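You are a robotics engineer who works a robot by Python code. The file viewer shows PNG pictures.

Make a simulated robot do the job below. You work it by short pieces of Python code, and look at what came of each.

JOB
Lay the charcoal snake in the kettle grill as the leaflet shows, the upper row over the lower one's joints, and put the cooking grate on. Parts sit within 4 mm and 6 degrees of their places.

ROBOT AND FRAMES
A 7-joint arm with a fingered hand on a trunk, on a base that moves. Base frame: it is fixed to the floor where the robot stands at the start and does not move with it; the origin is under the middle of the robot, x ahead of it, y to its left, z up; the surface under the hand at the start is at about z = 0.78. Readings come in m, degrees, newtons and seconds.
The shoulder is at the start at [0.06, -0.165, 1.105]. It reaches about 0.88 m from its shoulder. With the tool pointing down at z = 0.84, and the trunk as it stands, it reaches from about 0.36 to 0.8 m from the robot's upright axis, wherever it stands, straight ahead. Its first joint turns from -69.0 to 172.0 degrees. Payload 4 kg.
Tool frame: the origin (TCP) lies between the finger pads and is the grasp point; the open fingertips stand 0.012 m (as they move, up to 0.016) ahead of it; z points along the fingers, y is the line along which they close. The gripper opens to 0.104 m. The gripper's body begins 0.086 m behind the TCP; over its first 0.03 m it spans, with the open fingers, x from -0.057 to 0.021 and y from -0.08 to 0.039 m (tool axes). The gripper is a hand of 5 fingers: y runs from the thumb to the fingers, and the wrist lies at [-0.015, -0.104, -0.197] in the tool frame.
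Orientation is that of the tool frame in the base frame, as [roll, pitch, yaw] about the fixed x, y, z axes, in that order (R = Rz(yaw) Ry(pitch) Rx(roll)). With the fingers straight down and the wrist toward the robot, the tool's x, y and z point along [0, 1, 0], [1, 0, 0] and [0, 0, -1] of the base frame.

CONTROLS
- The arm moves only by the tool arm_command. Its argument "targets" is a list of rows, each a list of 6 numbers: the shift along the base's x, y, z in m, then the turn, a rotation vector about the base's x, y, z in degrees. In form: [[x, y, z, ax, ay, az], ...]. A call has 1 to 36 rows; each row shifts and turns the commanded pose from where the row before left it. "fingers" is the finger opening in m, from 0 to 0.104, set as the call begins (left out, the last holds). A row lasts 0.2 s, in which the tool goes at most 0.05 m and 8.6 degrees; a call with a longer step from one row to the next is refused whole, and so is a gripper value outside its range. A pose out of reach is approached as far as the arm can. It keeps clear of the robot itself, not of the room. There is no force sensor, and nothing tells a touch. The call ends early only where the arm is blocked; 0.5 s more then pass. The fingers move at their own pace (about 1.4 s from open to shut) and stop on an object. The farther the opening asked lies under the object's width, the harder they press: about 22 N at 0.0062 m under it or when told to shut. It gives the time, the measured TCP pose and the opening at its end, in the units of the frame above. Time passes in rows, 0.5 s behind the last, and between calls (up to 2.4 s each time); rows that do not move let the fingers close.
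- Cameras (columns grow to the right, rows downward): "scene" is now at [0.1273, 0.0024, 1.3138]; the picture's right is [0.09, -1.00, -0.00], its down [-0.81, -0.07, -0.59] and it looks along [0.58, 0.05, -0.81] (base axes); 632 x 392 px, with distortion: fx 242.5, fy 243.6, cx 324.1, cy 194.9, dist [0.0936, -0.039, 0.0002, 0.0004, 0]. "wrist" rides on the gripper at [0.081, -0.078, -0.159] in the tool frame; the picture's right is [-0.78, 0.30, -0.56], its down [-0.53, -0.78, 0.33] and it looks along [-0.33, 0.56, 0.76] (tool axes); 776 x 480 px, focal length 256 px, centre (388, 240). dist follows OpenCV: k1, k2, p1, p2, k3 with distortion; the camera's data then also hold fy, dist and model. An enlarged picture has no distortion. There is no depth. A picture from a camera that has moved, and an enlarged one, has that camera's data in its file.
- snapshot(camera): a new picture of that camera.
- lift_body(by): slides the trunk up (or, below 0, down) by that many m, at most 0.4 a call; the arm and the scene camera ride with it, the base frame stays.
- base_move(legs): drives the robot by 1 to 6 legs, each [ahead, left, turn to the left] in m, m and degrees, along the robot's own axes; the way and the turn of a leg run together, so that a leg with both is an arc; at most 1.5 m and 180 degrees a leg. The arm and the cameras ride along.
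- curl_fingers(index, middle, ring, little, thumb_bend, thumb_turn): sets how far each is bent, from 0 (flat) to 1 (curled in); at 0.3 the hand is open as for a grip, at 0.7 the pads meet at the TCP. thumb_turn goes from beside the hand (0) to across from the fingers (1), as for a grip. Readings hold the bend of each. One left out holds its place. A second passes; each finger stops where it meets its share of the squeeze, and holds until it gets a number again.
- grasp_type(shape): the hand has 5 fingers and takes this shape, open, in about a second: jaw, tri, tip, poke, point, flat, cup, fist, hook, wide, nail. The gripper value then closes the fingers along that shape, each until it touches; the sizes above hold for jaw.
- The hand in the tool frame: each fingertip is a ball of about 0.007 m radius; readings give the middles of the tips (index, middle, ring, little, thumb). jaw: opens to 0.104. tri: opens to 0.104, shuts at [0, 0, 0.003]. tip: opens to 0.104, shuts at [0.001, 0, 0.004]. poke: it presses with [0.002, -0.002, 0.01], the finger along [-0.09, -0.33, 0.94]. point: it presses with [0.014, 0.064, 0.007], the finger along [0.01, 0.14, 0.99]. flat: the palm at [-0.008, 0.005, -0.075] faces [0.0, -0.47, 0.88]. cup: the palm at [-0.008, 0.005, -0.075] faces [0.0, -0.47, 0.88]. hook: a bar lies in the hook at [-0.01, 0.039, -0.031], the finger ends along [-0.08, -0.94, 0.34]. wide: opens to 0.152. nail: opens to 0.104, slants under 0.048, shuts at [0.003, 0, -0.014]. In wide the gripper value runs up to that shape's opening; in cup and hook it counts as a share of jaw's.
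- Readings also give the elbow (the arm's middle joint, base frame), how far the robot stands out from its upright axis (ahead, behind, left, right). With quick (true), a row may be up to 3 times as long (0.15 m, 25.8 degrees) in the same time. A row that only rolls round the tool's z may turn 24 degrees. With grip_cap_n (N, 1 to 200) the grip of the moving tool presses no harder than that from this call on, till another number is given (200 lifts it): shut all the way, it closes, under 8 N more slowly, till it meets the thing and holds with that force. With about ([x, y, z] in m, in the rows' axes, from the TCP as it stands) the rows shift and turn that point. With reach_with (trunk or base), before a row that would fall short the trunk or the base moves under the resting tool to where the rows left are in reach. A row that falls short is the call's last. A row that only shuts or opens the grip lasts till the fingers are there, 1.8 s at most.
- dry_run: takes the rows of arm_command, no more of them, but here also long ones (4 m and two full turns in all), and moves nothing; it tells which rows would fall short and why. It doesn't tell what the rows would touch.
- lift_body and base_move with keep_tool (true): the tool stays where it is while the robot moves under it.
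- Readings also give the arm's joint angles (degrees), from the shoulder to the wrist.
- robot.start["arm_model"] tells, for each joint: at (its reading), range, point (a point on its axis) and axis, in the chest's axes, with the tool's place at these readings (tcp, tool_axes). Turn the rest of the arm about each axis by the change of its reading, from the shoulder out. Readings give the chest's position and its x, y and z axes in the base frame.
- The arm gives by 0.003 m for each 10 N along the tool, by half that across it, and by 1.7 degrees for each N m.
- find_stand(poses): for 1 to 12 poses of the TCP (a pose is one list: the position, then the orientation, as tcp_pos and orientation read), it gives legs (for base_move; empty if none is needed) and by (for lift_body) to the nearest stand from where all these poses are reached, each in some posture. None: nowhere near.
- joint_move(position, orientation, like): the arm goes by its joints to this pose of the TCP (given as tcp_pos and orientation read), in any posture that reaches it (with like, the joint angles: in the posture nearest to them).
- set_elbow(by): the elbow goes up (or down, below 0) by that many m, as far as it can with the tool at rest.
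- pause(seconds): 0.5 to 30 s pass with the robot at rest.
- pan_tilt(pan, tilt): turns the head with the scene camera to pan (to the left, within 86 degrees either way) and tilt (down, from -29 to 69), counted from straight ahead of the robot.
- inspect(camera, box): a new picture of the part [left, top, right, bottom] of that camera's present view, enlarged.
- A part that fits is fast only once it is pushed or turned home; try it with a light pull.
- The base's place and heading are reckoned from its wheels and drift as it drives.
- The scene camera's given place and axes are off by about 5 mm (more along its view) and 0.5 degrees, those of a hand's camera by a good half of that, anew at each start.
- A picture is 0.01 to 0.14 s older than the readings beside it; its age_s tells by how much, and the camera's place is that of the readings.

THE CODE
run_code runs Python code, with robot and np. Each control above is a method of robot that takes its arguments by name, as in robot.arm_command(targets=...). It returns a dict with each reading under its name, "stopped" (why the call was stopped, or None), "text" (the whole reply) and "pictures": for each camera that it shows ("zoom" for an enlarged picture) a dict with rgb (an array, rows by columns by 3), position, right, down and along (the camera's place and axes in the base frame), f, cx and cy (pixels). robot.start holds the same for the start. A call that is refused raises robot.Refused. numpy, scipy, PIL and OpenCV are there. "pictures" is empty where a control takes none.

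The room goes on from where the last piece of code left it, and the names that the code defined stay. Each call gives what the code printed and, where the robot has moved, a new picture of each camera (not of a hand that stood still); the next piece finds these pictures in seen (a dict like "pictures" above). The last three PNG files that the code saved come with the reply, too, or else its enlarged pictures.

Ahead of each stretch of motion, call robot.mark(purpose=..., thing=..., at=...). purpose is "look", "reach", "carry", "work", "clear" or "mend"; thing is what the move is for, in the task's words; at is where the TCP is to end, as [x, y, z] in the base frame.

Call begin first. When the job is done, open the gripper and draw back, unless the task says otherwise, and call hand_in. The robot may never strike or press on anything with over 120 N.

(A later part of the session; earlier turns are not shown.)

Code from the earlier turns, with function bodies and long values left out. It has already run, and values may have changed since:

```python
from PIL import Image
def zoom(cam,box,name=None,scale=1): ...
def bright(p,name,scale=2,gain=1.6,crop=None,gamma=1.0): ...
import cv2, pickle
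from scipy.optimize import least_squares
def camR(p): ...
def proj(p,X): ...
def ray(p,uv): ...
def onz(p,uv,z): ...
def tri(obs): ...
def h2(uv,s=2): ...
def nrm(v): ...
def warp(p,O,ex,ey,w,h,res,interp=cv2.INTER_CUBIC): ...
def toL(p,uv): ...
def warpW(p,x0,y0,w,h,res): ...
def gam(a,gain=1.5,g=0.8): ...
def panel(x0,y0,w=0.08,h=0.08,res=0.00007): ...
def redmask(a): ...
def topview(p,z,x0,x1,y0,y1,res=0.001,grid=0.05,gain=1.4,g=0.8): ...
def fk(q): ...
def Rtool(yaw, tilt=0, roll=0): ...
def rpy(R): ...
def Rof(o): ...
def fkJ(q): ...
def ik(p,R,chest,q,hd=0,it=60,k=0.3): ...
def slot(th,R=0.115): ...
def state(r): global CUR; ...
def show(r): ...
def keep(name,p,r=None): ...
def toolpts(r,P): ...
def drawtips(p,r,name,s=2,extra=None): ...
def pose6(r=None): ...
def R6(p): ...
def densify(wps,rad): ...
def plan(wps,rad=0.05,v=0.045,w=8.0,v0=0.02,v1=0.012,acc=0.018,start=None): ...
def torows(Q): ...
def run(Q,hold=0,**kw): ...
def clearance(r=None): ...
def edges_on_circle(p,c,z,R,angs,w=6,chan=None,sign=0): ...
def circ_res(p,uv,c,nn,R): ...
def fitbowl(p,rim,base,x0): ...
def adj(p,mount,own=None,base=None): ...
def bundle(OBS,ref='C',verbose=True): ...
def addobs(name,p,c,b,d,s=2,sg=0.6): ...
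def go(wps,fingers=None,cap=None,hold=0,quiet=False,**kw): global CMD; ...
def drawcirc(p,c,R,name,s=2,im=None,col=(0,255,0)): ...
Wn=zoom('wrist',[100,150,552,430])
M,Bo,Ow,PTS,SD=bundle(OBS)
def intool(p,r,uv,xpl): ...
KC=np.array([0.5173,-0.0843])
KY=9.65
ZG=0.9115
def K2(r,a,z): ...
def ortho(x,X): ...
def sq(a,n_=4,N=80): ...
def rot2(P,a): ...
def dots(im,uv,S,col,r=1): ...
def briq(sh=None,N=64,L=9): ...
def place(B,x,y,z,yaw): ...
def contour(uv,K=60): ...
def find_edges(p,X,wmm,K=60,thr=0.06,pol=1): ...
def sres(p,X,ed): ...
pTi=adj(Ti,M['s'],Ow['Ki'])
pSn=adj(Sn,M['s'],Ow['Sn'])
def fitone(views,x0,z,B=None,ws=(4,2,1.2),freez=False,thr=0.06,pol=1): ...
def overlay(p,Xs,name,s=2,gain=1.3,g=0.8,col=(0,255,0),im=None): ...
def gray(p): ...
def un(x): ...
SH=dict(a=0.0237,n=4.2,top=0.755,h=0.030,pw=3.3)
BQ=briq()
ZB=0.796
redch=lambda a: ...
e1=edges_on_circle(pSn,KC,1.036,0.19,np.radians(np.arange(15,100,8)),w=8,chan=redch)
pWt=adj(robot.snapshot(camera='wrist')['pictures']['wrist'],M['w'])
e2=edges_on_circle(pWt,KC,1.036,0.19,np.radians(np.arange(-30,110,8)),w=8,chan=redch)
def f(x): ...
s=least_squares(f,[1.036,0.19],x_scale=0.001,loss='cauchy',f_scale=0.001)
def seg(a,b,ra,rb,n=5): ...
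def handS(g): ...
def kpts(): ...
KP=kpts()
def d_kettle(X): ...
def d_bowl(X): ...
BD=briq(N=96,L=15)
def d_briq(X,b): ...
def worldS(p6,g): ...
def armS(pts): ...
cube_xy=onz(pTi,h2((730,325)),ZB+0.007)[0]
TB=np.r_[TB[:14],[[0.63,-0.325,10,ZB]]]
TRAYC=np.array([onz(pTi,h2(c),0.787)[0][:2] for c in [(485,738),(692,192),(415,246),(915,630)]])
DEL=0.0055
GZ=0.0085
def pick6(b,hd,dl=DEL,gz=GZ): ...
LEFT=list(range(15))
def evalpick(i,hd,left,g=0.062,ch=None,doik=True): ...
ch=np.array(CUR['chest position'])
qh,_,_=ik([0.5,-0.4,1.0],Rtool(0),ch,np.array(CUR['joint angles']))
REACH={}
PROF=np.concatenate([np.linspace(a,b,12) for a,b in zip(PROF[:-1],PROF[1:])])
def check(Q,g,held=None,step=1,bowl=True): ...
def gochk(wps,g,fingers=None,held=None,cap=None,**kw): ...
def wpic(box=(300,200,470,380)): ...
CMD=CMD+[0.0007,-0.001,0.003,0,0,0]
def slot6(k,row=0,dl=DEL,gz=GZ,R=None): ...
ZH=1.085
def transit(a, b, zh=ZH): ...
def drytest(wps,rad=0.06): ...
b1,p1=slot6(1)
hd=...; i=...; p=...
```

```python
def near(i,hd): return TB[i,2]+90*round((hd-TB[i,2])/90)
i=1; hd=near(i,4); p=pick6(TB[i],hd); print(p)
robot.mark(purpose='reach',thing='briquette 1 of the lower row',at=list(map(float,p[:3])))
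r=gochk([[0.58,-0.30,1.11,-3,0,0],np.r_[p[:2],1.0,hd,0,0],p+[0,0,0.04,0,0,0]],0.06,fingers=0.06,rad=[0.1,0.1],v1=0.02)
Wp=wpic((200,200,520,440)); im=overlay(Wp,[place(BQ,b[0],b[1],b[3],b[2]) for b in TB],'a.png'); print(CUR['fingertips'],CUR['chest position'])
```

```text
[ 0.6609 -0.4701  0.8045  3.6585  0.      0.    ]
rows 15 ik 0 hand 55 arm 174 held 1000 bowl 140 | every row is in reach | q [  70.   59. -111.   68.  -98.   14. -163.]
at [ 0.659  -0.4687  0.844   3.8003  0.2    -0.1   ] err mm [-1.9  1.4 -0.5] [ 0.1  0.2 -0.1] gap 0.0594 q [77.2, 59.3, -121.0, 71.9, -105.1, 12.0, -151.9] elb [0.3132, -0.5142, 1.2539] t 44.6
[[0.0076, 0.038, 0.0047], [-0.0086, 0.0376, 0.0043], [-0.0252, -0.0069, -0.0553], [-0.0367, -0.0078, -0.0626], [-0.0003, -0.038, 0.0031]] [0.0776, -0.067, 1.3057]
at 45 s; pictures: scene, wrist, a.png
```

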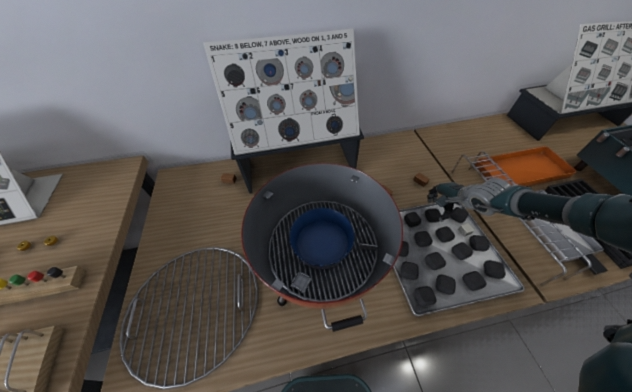

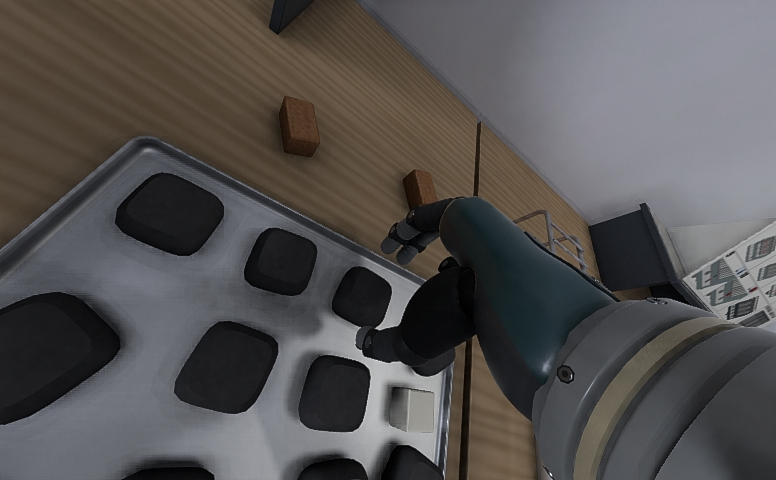

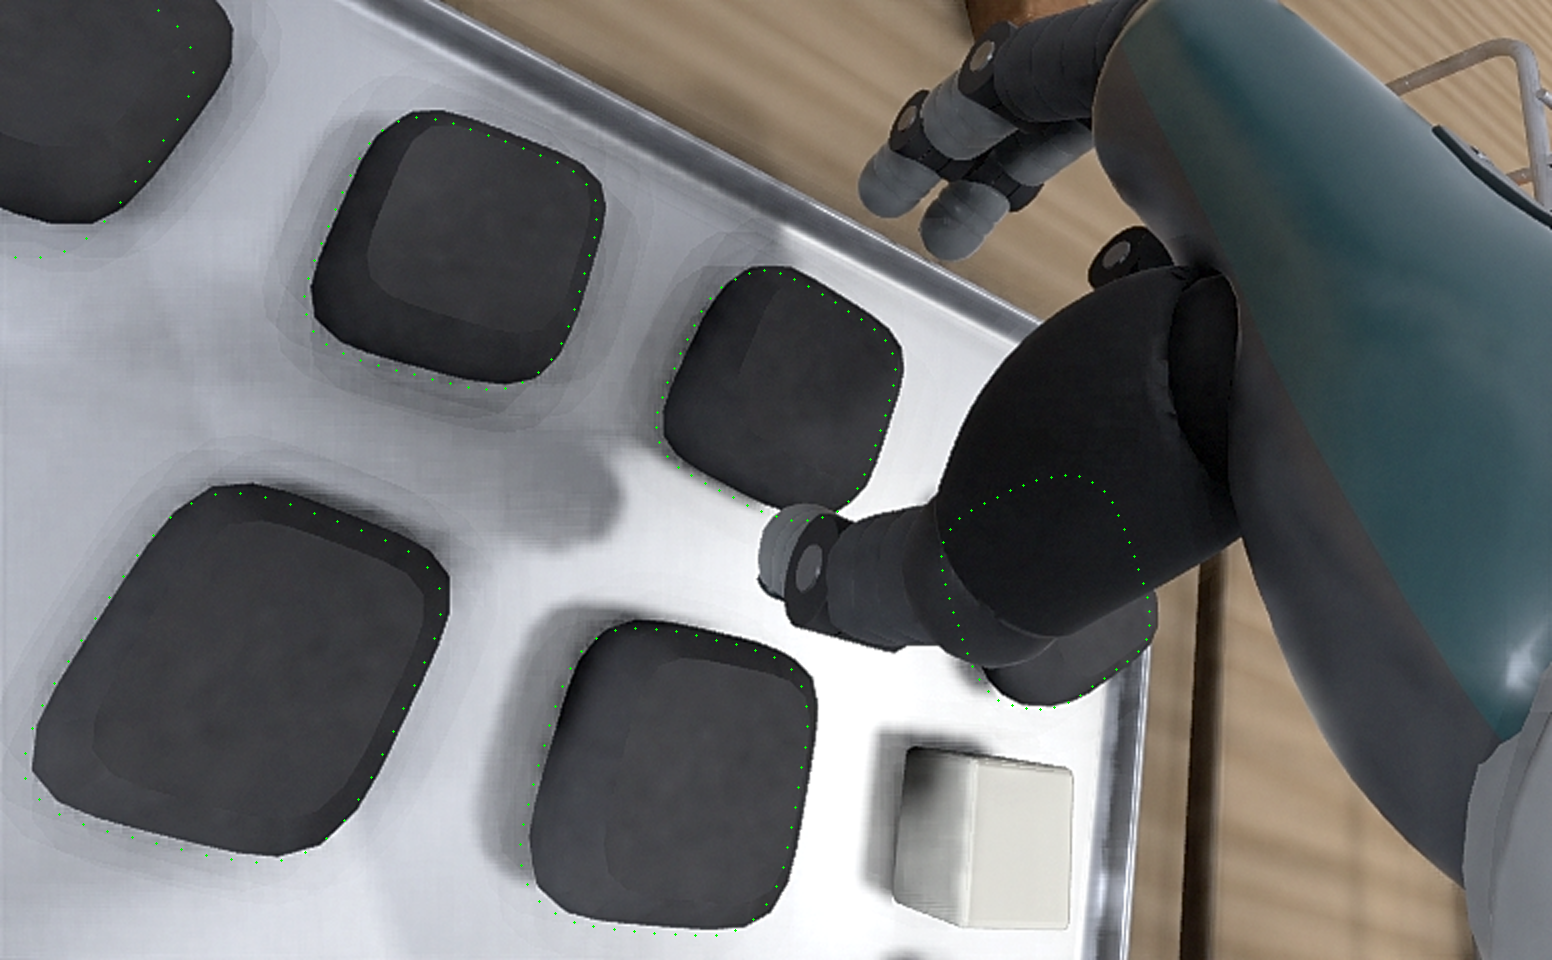

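```python
Wp_all=wpic((80,80,480,330)); Wp_low=wpic((0,260,360,480)); Wp_wood=wpic((260,85,460,215)); Wp_cube=wpic((370,370,460,445)); Rp=CUR
Sp=zoom('scene',[240,160,405,315]); bright(Sp,'b.png',gain=1.4,gamma=0.8)
Sp2=zoom('scene',[385,160,520,300]); bright(Sp2,'c.png',gain=1.4,gamma=0.8)
Wpf=adj(robot.snapshot(camera='wrist')['pictures']['wrist'],M['w'])
for j,p_ in ((0,Wp),(1,Wp),(3,Wp),(4,Wp),(7,Wp_low)):
    x,n1,n2=fitone([p_],TB[j],ZB); x2,_,_=fitone([p_],TB[j],ZB,freez=True); print(j,np.round((x-TB[j])*[1e3,1e3,1,1e3],1),np.round((x2-TB[j])*[1e3,1e3,1,1e3],1),n1,n2)
xy=onz(Wpf,(171,213),ZB)[0]
best=max((fitone([Wp_all],[*xy[:2],y],ZB,ws=(6,4,2,1.2)) for y in (0,30,60)),key=lambda t:t[1]); print(best); TB14=best[0]
overlay(Wp_all,[place(BQ,*TB14[[0,1,3,2]])],'a.png');
```

```text
0 [ 2.  -0.3 -2.1  0. ] [ 1.2 -0.3 -0.7  2.4] 47 61
1 [ 2.2 -1.3  2.   0. ] [ 1.  -0.2 -0.1  2.6] 47 58
3 [ 1.4 -0.4 -1.6  0. ] [ 1.4 -0.2 -0.3  2.3] 53 61
4 [ 1.5 -1.2  1.1  0. ] [ 1.3 -0.1 -0.3  2.6] 44 60
7 [ 1.9 -0.8  3.8  0. ] [ 2.  -1.2  3.4  2.9] 30 36
(array([ 0.6384, -0.3254, 99.7204,  0.796 ]), np.int64(52), 60)
at 45 s; pictures: b.png, c.png, a.png
```

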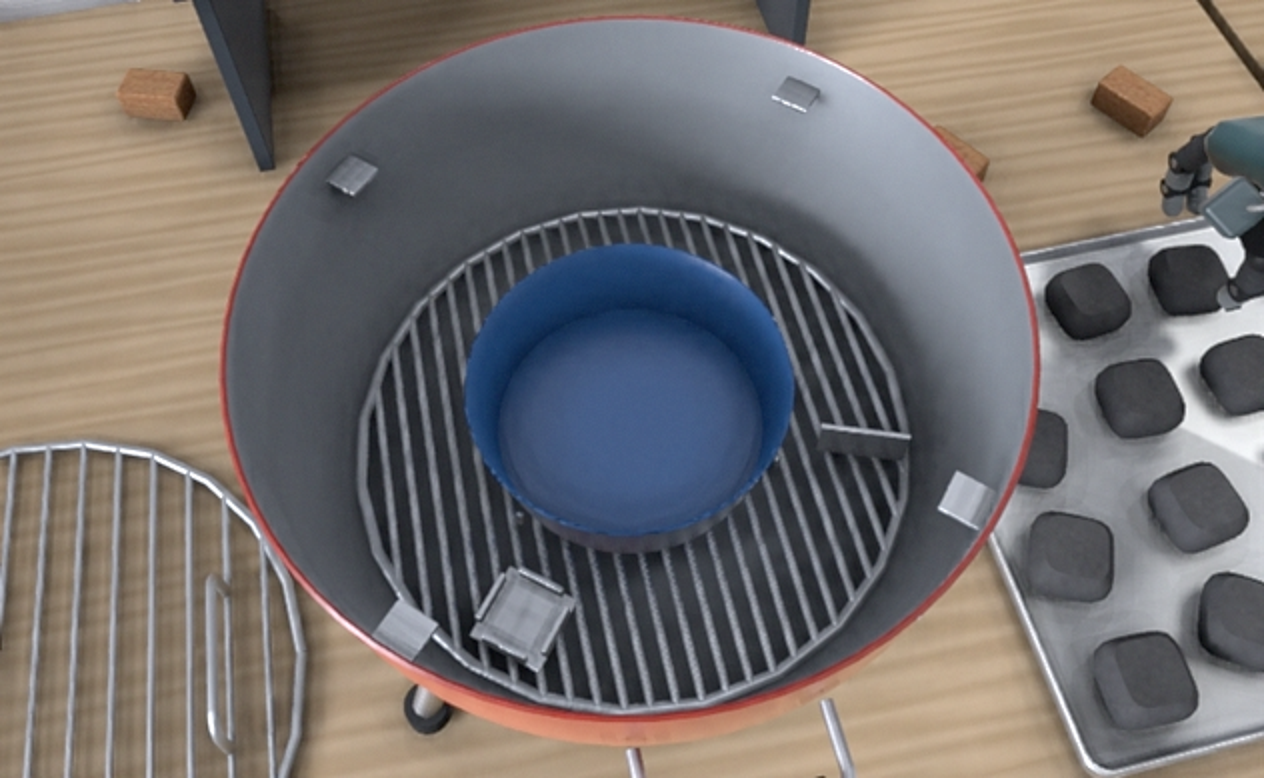

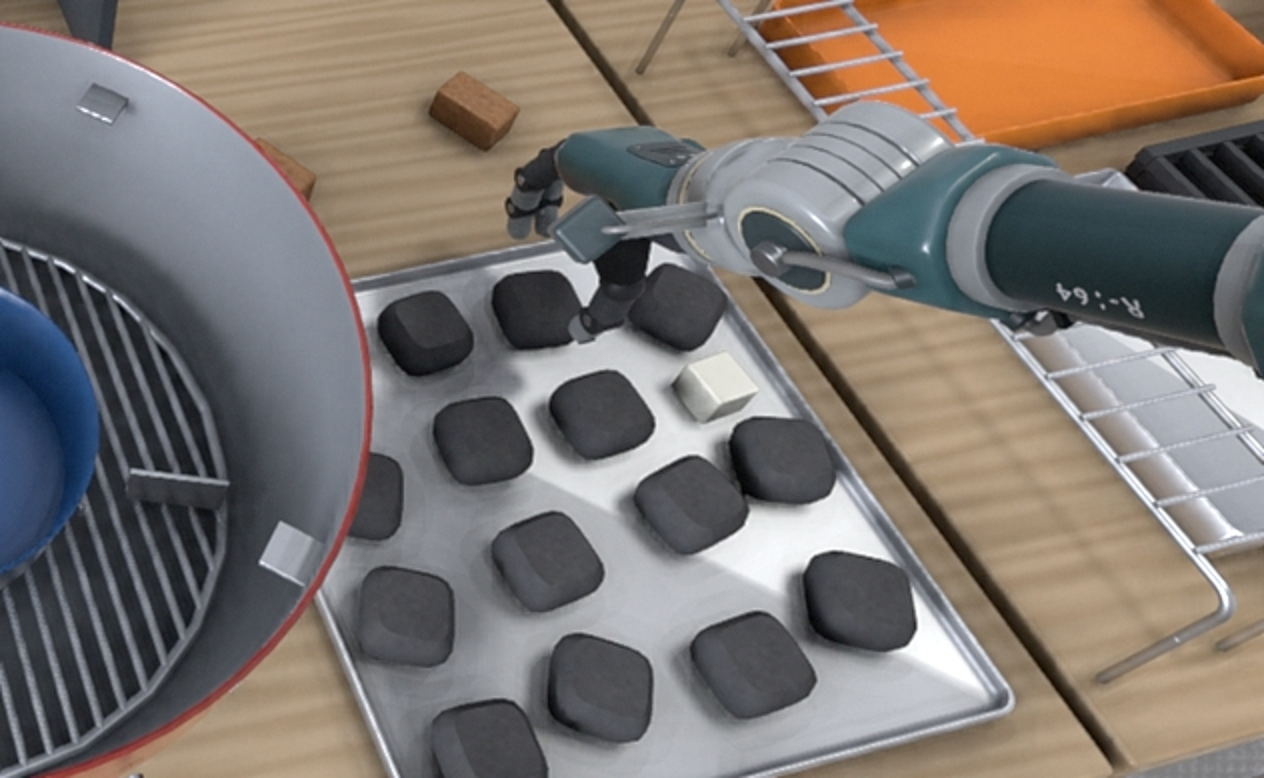

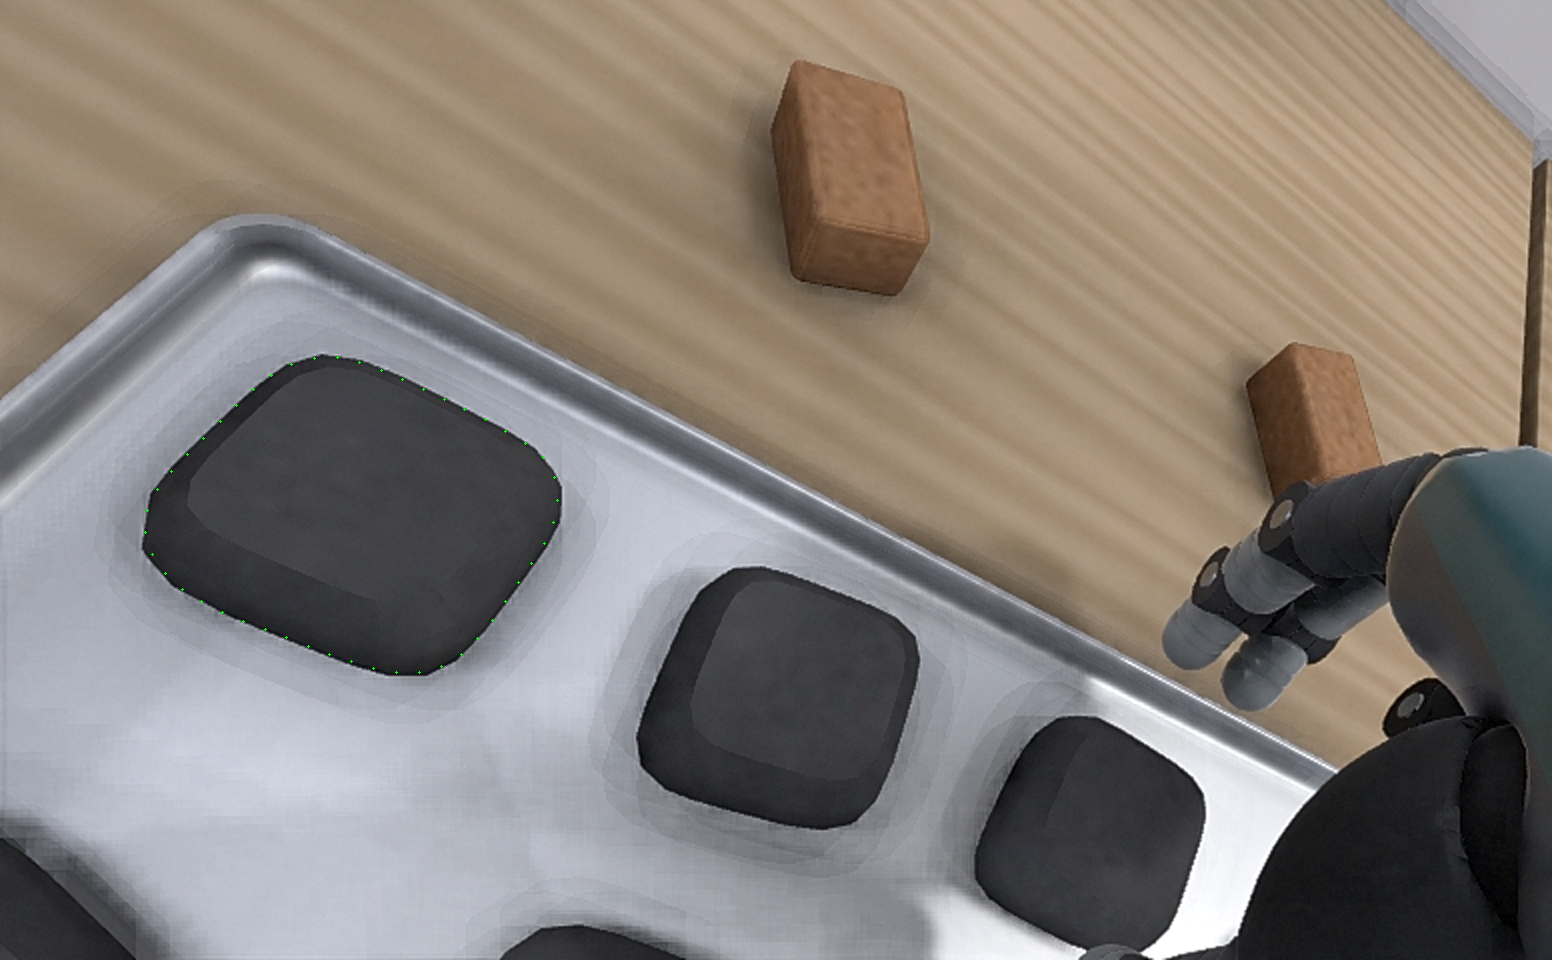

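```python
SH['a']=0.0238; BQ=briq(); ZB=0.798
TB[:,0]+=0.0013; TB[:,1]-=0.0002; TB[:,3]=ZB
TB[14]=fitone([Wp_all],TB14,ZB)[0]; TB[7]=fitone([Wp_low],TB[7],ZB)[0]; print(TB[14],TB[7])
p=pick6(TB[1],hd)
def corr(p): 
    d=p-pose6(); d[3:]=p[3:]-CMD[3:]; return CMD+d
r=go([corr(p)],v=0.02,v0=0.012,v1=0.008); print(pose6()-p)
r=state(robot.arm_command(targets=[[0]*6],fingers=0.03,grip_cap_n=8)); print(r['finger_gap'],r['fingertips'],r['bend'],r['clock'])
Wq=wpic((300,200,470,380)); Rq=CUR
def inhand(x,r=None):
    r=r or CUR; Rt=Rof(r['orientation']); return Rt.T@(x[[0,1,3]]-np.array(r['tcp_pos'])),(x[2]-pose6(r)[3]+45)%90-45
x,n1,n2=fitone([Wq],TB[1],ZB); print(x,n1,n2,inhand(x))
overlay(Wq,[place(BQ,*x[[0,1,3,2]])],'a.png',gain=1.6,g=0.7);
```

```text
[ 0.6378 -0.3262 98.5684  0.798 ] [ 0.5471 -0.3337 73.5926  0.798 ]
at [ 0.6661 -0.4698  0.8053  3.9     0.1     0.    ] err mm [ 2.   1.8 -1.7] [0.2 0.1 0. ] gap 0.0594 q [72.1, 54.2, -121.6, 63.6, -92.2, 7.2, -162.9] elb [0.3304, -0.4941, 1.2289] t 46.3
[ 0.0039  0.0005 -0.0012  0.2415  0.1     0.    ]
0.0435 [[0.0087, 0.0279, 0.003], [-0.0094, 0.0284, 0.0047], [-0.025, -0.0072, -0.061], [-0.0347, -0.0079, -0.0668], [0.0002, -0.0301, 0.0029]] [0.54, 0.54, 0.99, 1.0, 0.52, 1.0] 47.6
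[ 0.6628 -0.4751  2.5974  0.798 ] 39 41 (array([-0.0052, -0.0025,  0.0067]), np.float64(-1.2026433396632257))
at 48 s; pictures: scene, wrist, a.png
```

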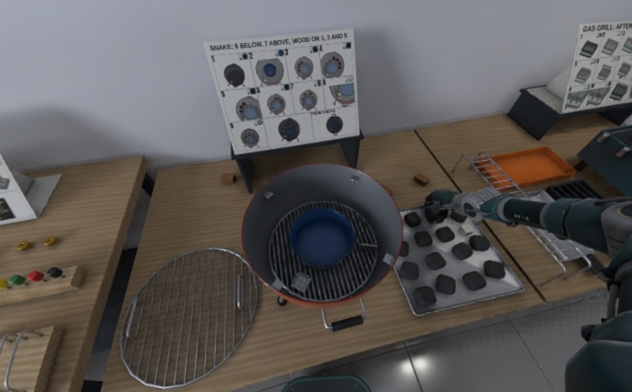

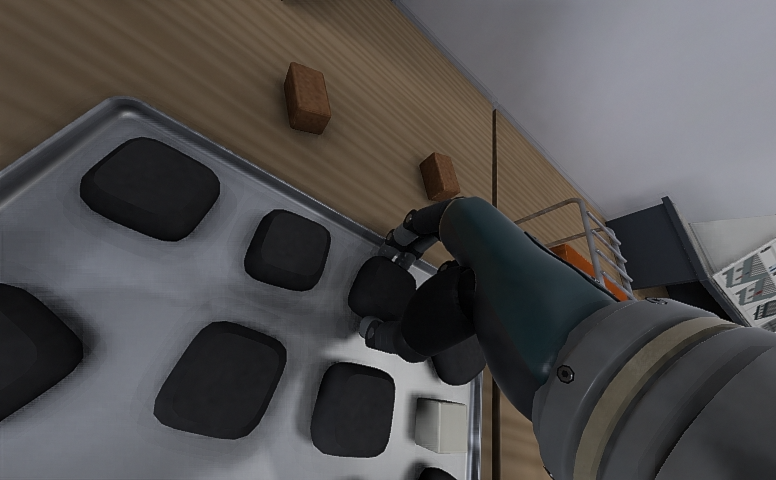

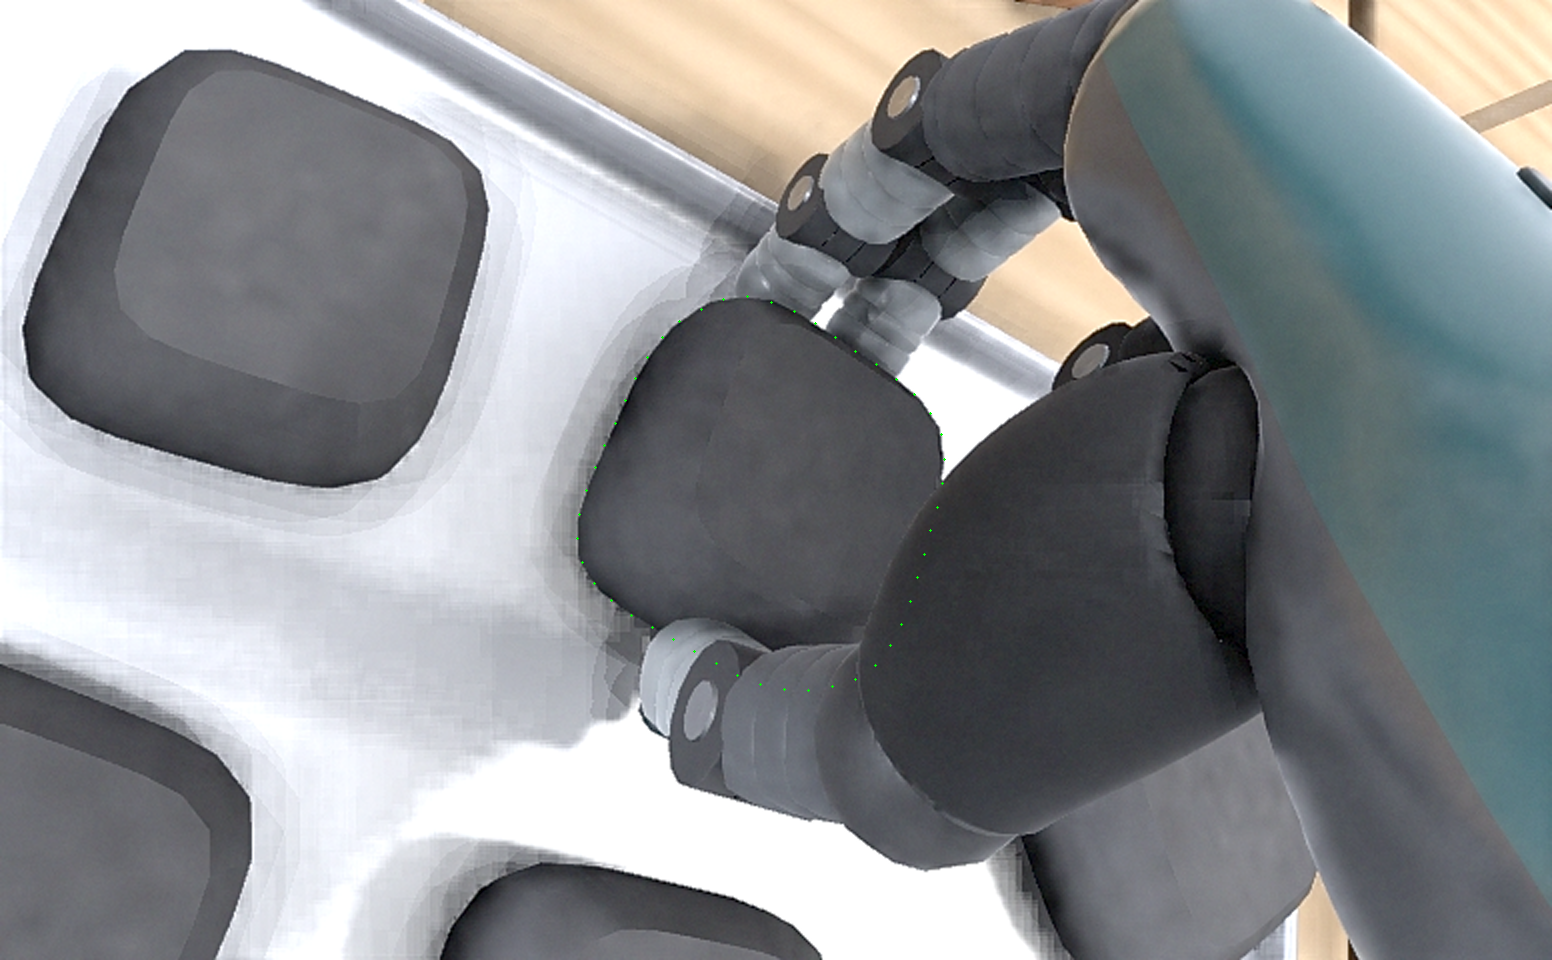

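```python
Wq2=wpic((60,120,460,470)); Wq_wood=wpic((270,50,470,210))
for j in (0,3,4,14):
    x,n1,n2=fitone([Wq2],TB[j],ZB); x2,_,_=fitone([Wq2],TB[j],ZB,freez=True); print(j,np.round((x-TB[j])*[1e3,1e3,1,1e3],1),np.round((x2-TB[j])*[1e3,1e3,1,1e3],1),n1,n2)
show(CUR); print(CMD)
ch=np.array(CUR['chest position']); Rc=np.array(CUR['chest axes']).T; print(Rc@fkJ(np.array(CUR['joint angles']))[0]+ch)
print(inhand(fitone([Wq],TB[1],ZB,freez=True)[0]))
```

```text
0 [-0.7  0.3 -0.6 -0. ] [-0.1  0.3 -0.8 -1.7] 58 61
3 [ 0.3  0.3 -0.1 -0. ] [-0.   0.2 -0.2 -2.1] 45 61
4 [-0.2  1.1 -0.5 -0. ] [-0.2  0.2 -0.6 -1.7] 53 61
14 [-0.7 -0.2 -0.1 -0. ] [-0.2  0.7 -0.2 -1.8] 52 61
{'stopped': None, 'clock': 47.6, 'tcp_pos': [0.665, -0.4697, 0.8047], 'orientation': [179.9, 0.0, 93.8], 'finger_gap': 0.0435, 'bend': [0.54, 0.54, 0.99, 1.0, 0.52, 1.0], 'joint angles': [72.0, 54.2, -121.7, 63.6, -92.3, 7.1, -162.6], 'elbow': [0.3304, -0.4941, 1.2289], 'robot x, y, heading': [0.0756, -0.0652, -0.5], 'chest position': [0.0779, -0.067, 1.3057]}
[ 0.6641 -0.4716  0.807   3.6585  0.      0.    ]
[ 0.6618 -0.4676  0.8053]
(array([-0.0052, -0.0025,  0.0067]), np.float64(-1.1372809684016332))
at 48 s; pictures: 150_zoom.png, 151_zoom.png
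```

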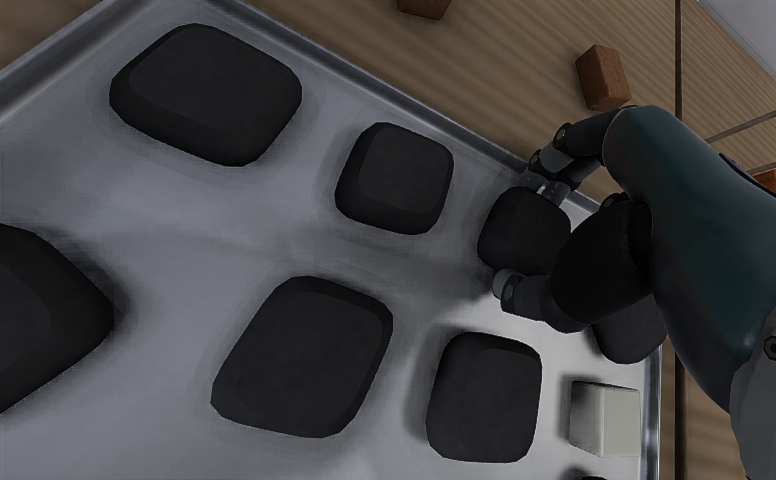

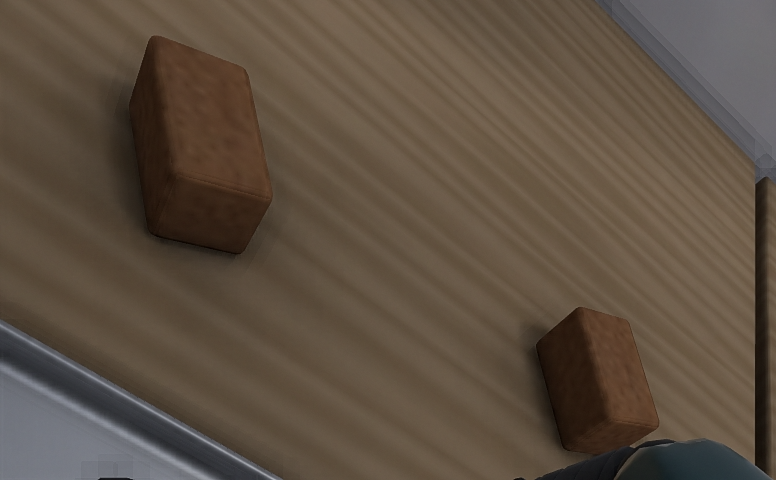

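```python
ZB=0.797; TB[:,3]=ZB
HT=np.array([-0.0052,-0.002,0.008]); HY=-1.2
def tcp_for(b,HT,HY,hd0,tilt=0,roll=0):
    hd=hd0+((b[2]-HY-hd0+45)%90-45); R=Rtool(hd,tilt,roll); return np.r_[b[[0,1,3]]-R@HT,hd,tilt,roll]
def heldpts(HT): return BQ[::7]*[1,1,-1]+HT
LEFT.remove(1)
b,_=slot6(1); p=tcp_for(b,HT,HY,b[2]-90); print(b,p)
robot.mark(purpose='carry',thing='briquette 1 of the lower row',at=list(map(float,p[:3])))
a=CMD.copy()
r=gochk([np.r_[a[:2],1.07,a[3],0,0],[0.57,-0.25,1.09,8,0,0],np.r_[p[:2],1.09,p[3]-8,0,0],p+[0,0,0.02,0,0,0]],0.045,held=heldpts(HT),rad=[0.12,0.08,0.05],v0=0.015,v1=0.012)
print(CUR['fingertips'],CUR['chest position'])
Wr=wpic((200,130,560,400)); Wr2=wpic((300,200,470,380)); Rr=CUR
def heldW(HT,HY,r=None):
    r=r or CUR; return np.array(r['tcp_pos'])+(np.c_[rot2(BQ[:,:2],-HY),BQ[:,2]]+HT)@Rof(r['orientation']).T
im=overlay(Wr,[heldW(HT,HY)],None,gain=1.6,g=0.7); drawcirc(Wr,[0.518,-0.083,0.962],0.0829,'a.png',im=im,col=(255,255,0))
overlay(Wr2,[heldW(HT,HY)],'b.png',gain=1.8,g=0.7);
```

```text
[  0.4513   0.0111 124.65     0.9265] [ 0.4499  0.0165  0.9345 35.85    0.      0.    ]
rows 22 ik 0 hand 17 arm 75 held 22 bowl 23 | every row is in reach | q [  78.   25. -111.  127. -152.   67.  -97.]
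at [ 0.4513  0.0178  0.9546 35.8005  0.3    -0.1   ] err mm [1.4 1.3 0.1] [-0.   0.3 -0.1] gap 0.0424 q [84.8, 21.9, -117.7, 126.6, -152.8, 64.4, -90.1] elb [0.453, -0.3402, 1.266] t 53.4
[[0.0087, 0.0279, 0.003], [-0.0094, 0.0284, 0.0047], [-0.0254, -0.0038, -0.0646], [-0.0374, -0.0054, -0.0715], [0.0002, -0.0301, 0.0029]] [0.0786, -0.0644, 1.3077]
at 53 s; pictures: scene, wrist, a.png, b.png
```

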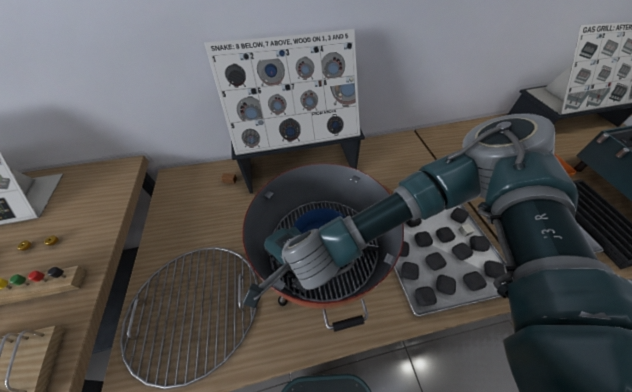

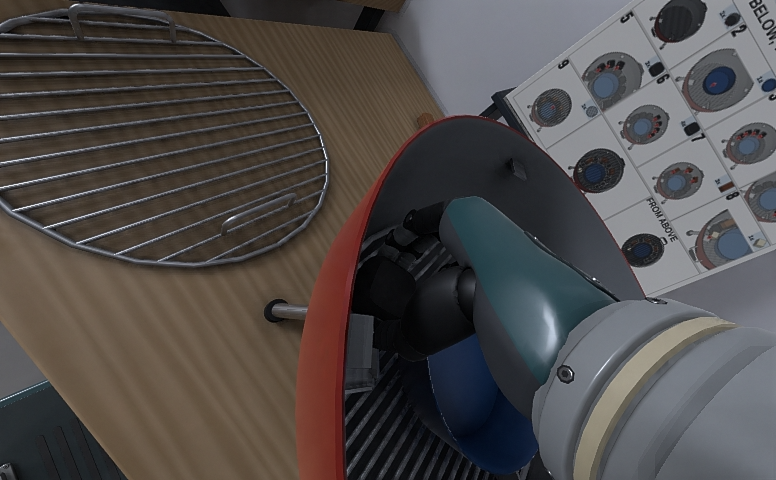

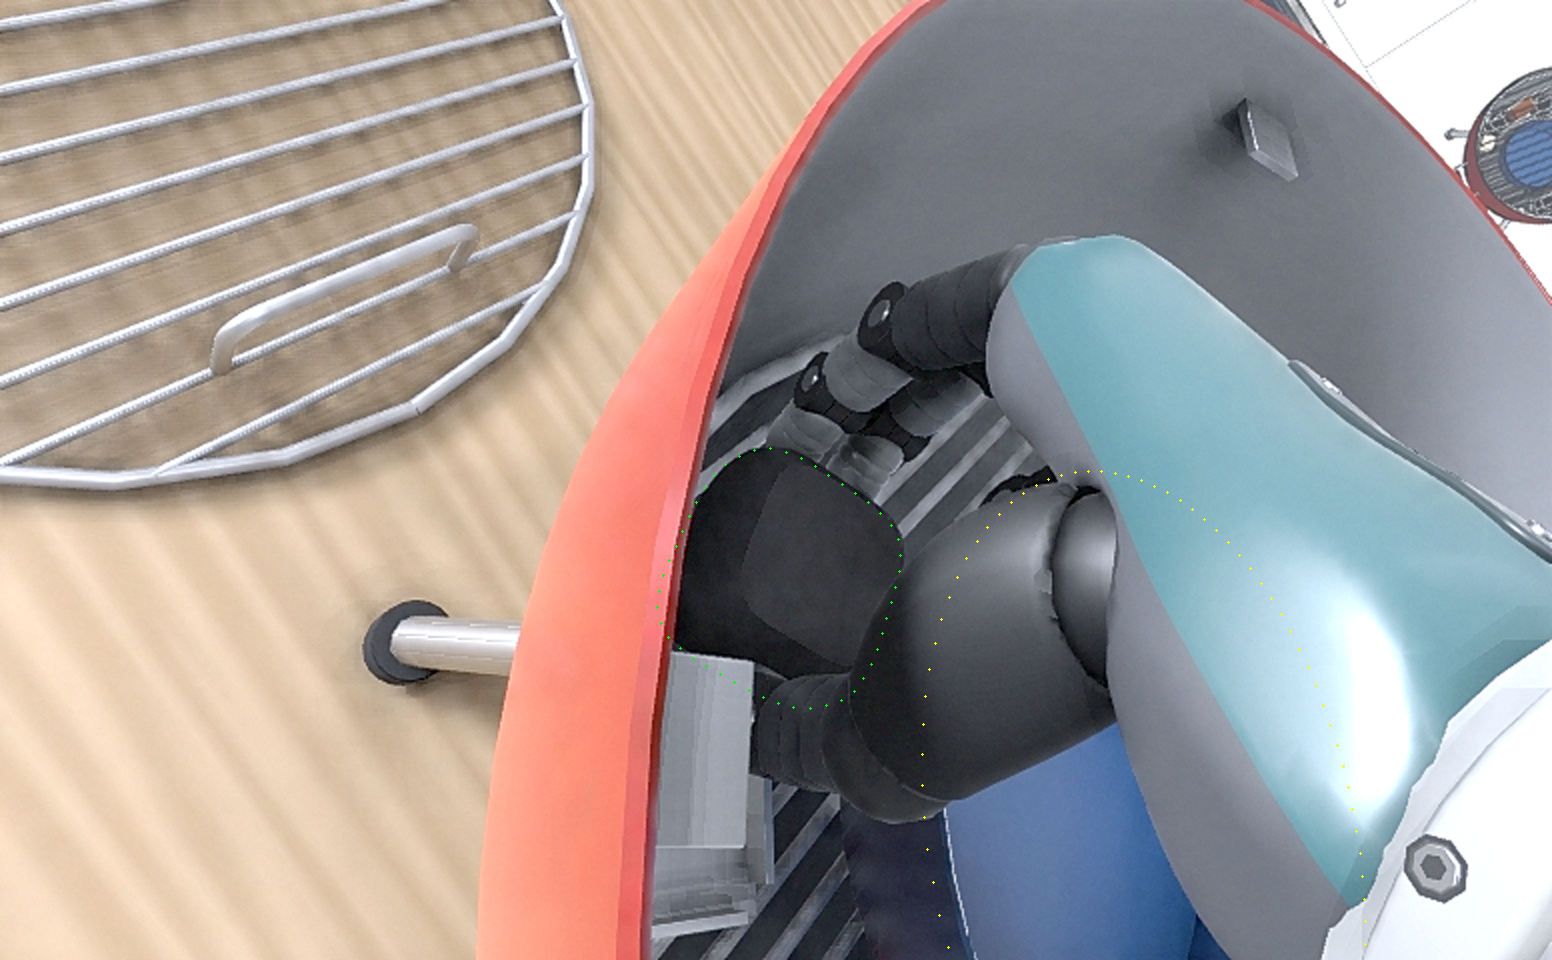

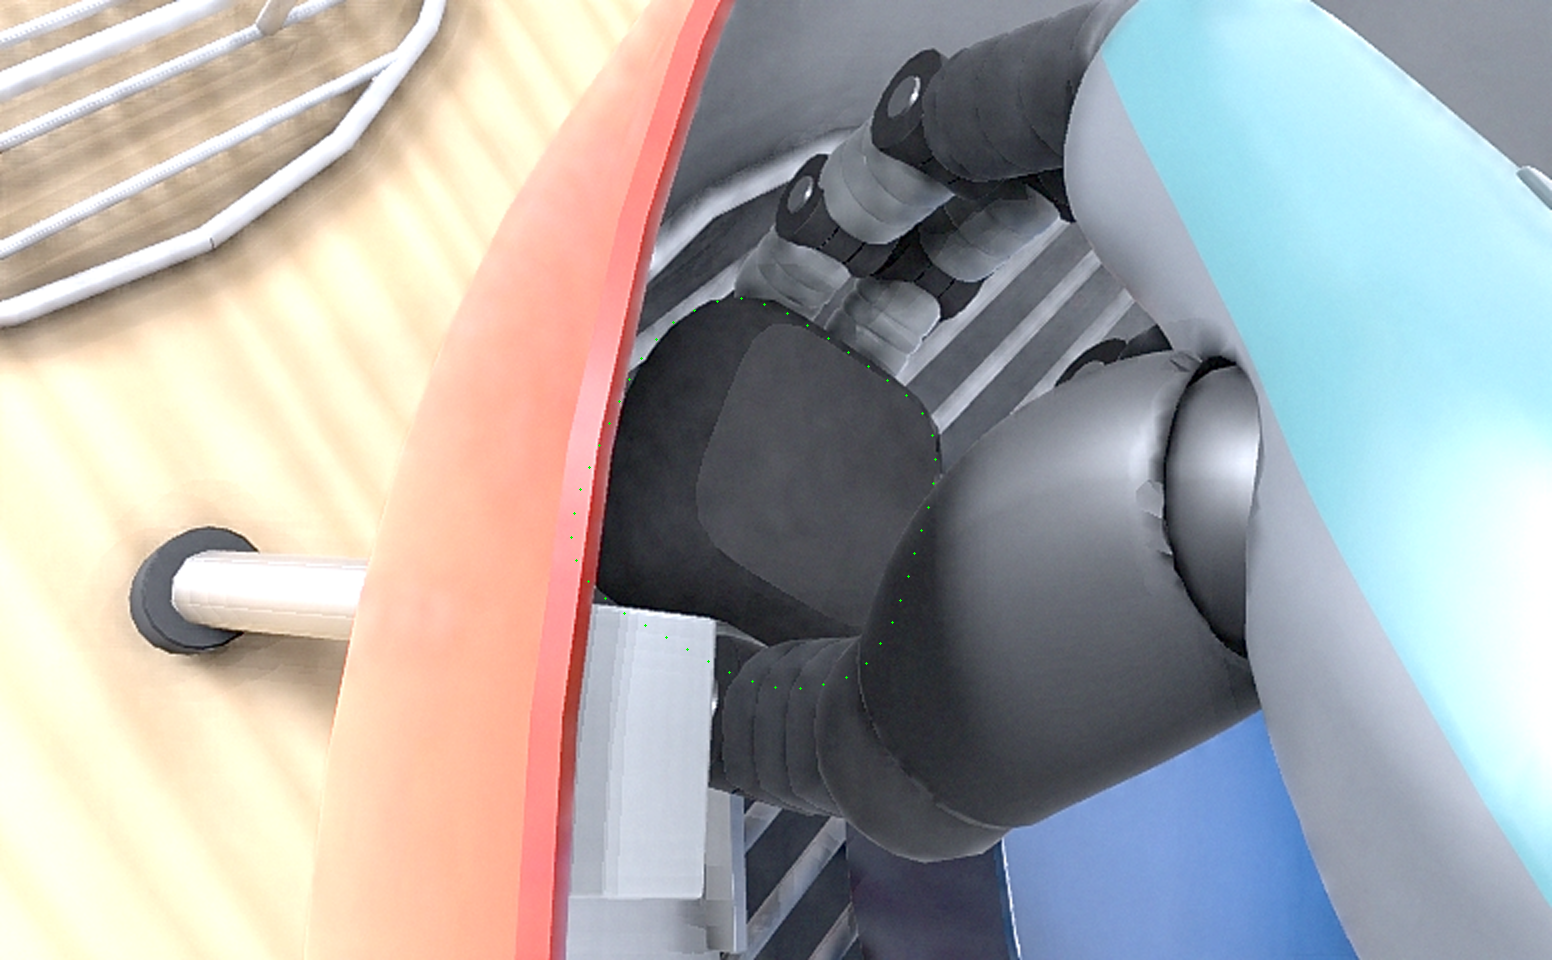

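```python
Wr3raw=zoom('wrist',[300,90,660,480]); Wr3=adj(Wr3raw,M['w']); Wr4raw=zoom('wrist',[320,300,560,480]); Wr4=adj(Wr4raw,M['w'])
def drawmodel(p,name,s=2,gain=1.5,g=0.7):
    im=cv2.resize(gam(p['rgb'],gain,g),None,fx=s,fy=s,interpolation=cv2.INTER_CUBIC)
    def d3(X,col,r=1):
        X=np.atleast_2d(X); X=X[(X-p['position'])@camR(p)[2]>0.02]
        if len(X): 
            uv=proj(p,X); dots(im,uv[np.abs(uv).max(1)<5000],s,col,r)
    a=np.linspace(0,2*np.pi,240); ci=lambda c,R,z:np.c_[c[0]+R*np.cos(a),c[1]+R*np.sin(a),z+0*a]
    d3(ci(BWL,BWL[3],BWL[2]),(255,255,0)); d3(ci(KC,RIM[1],RIM[0]),(0,255,255)); d3(ci(KC,0.146,ZG-0.002),(0,255,0))
    for k in range(-11,12):
        L=np.sqrt(0.146**2-(k*BSP)**2); t=np.arange(-L,L,0.006); P=np.c_[t,0*t+k*BSP]; P=P[np.linalg.norm(P,axis=1)>0.075]
        d3(np.c_[rot2(P,KY)+KC,np.full(len(P),ZG-0.002)],(0,255,0))
    d3(np.array(list(PTS.values())),(255,0,255),3)
    if name: Image.fromarray(im).save(name)
    return im
BWL=np.array([0.518,-0.083,0.962,0.0829]); RIM=np.array([1.0357,0.1855]); BSP=0.012
drawmodel(Wr3,'a.png'); drawmodel(Wr4,'b.png'); drawmodel(adj(Wn,M['w'],Ow['Wn']),'c.png');
```

```text
at 53 s; pictures: a.png, b.png, c.png
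```

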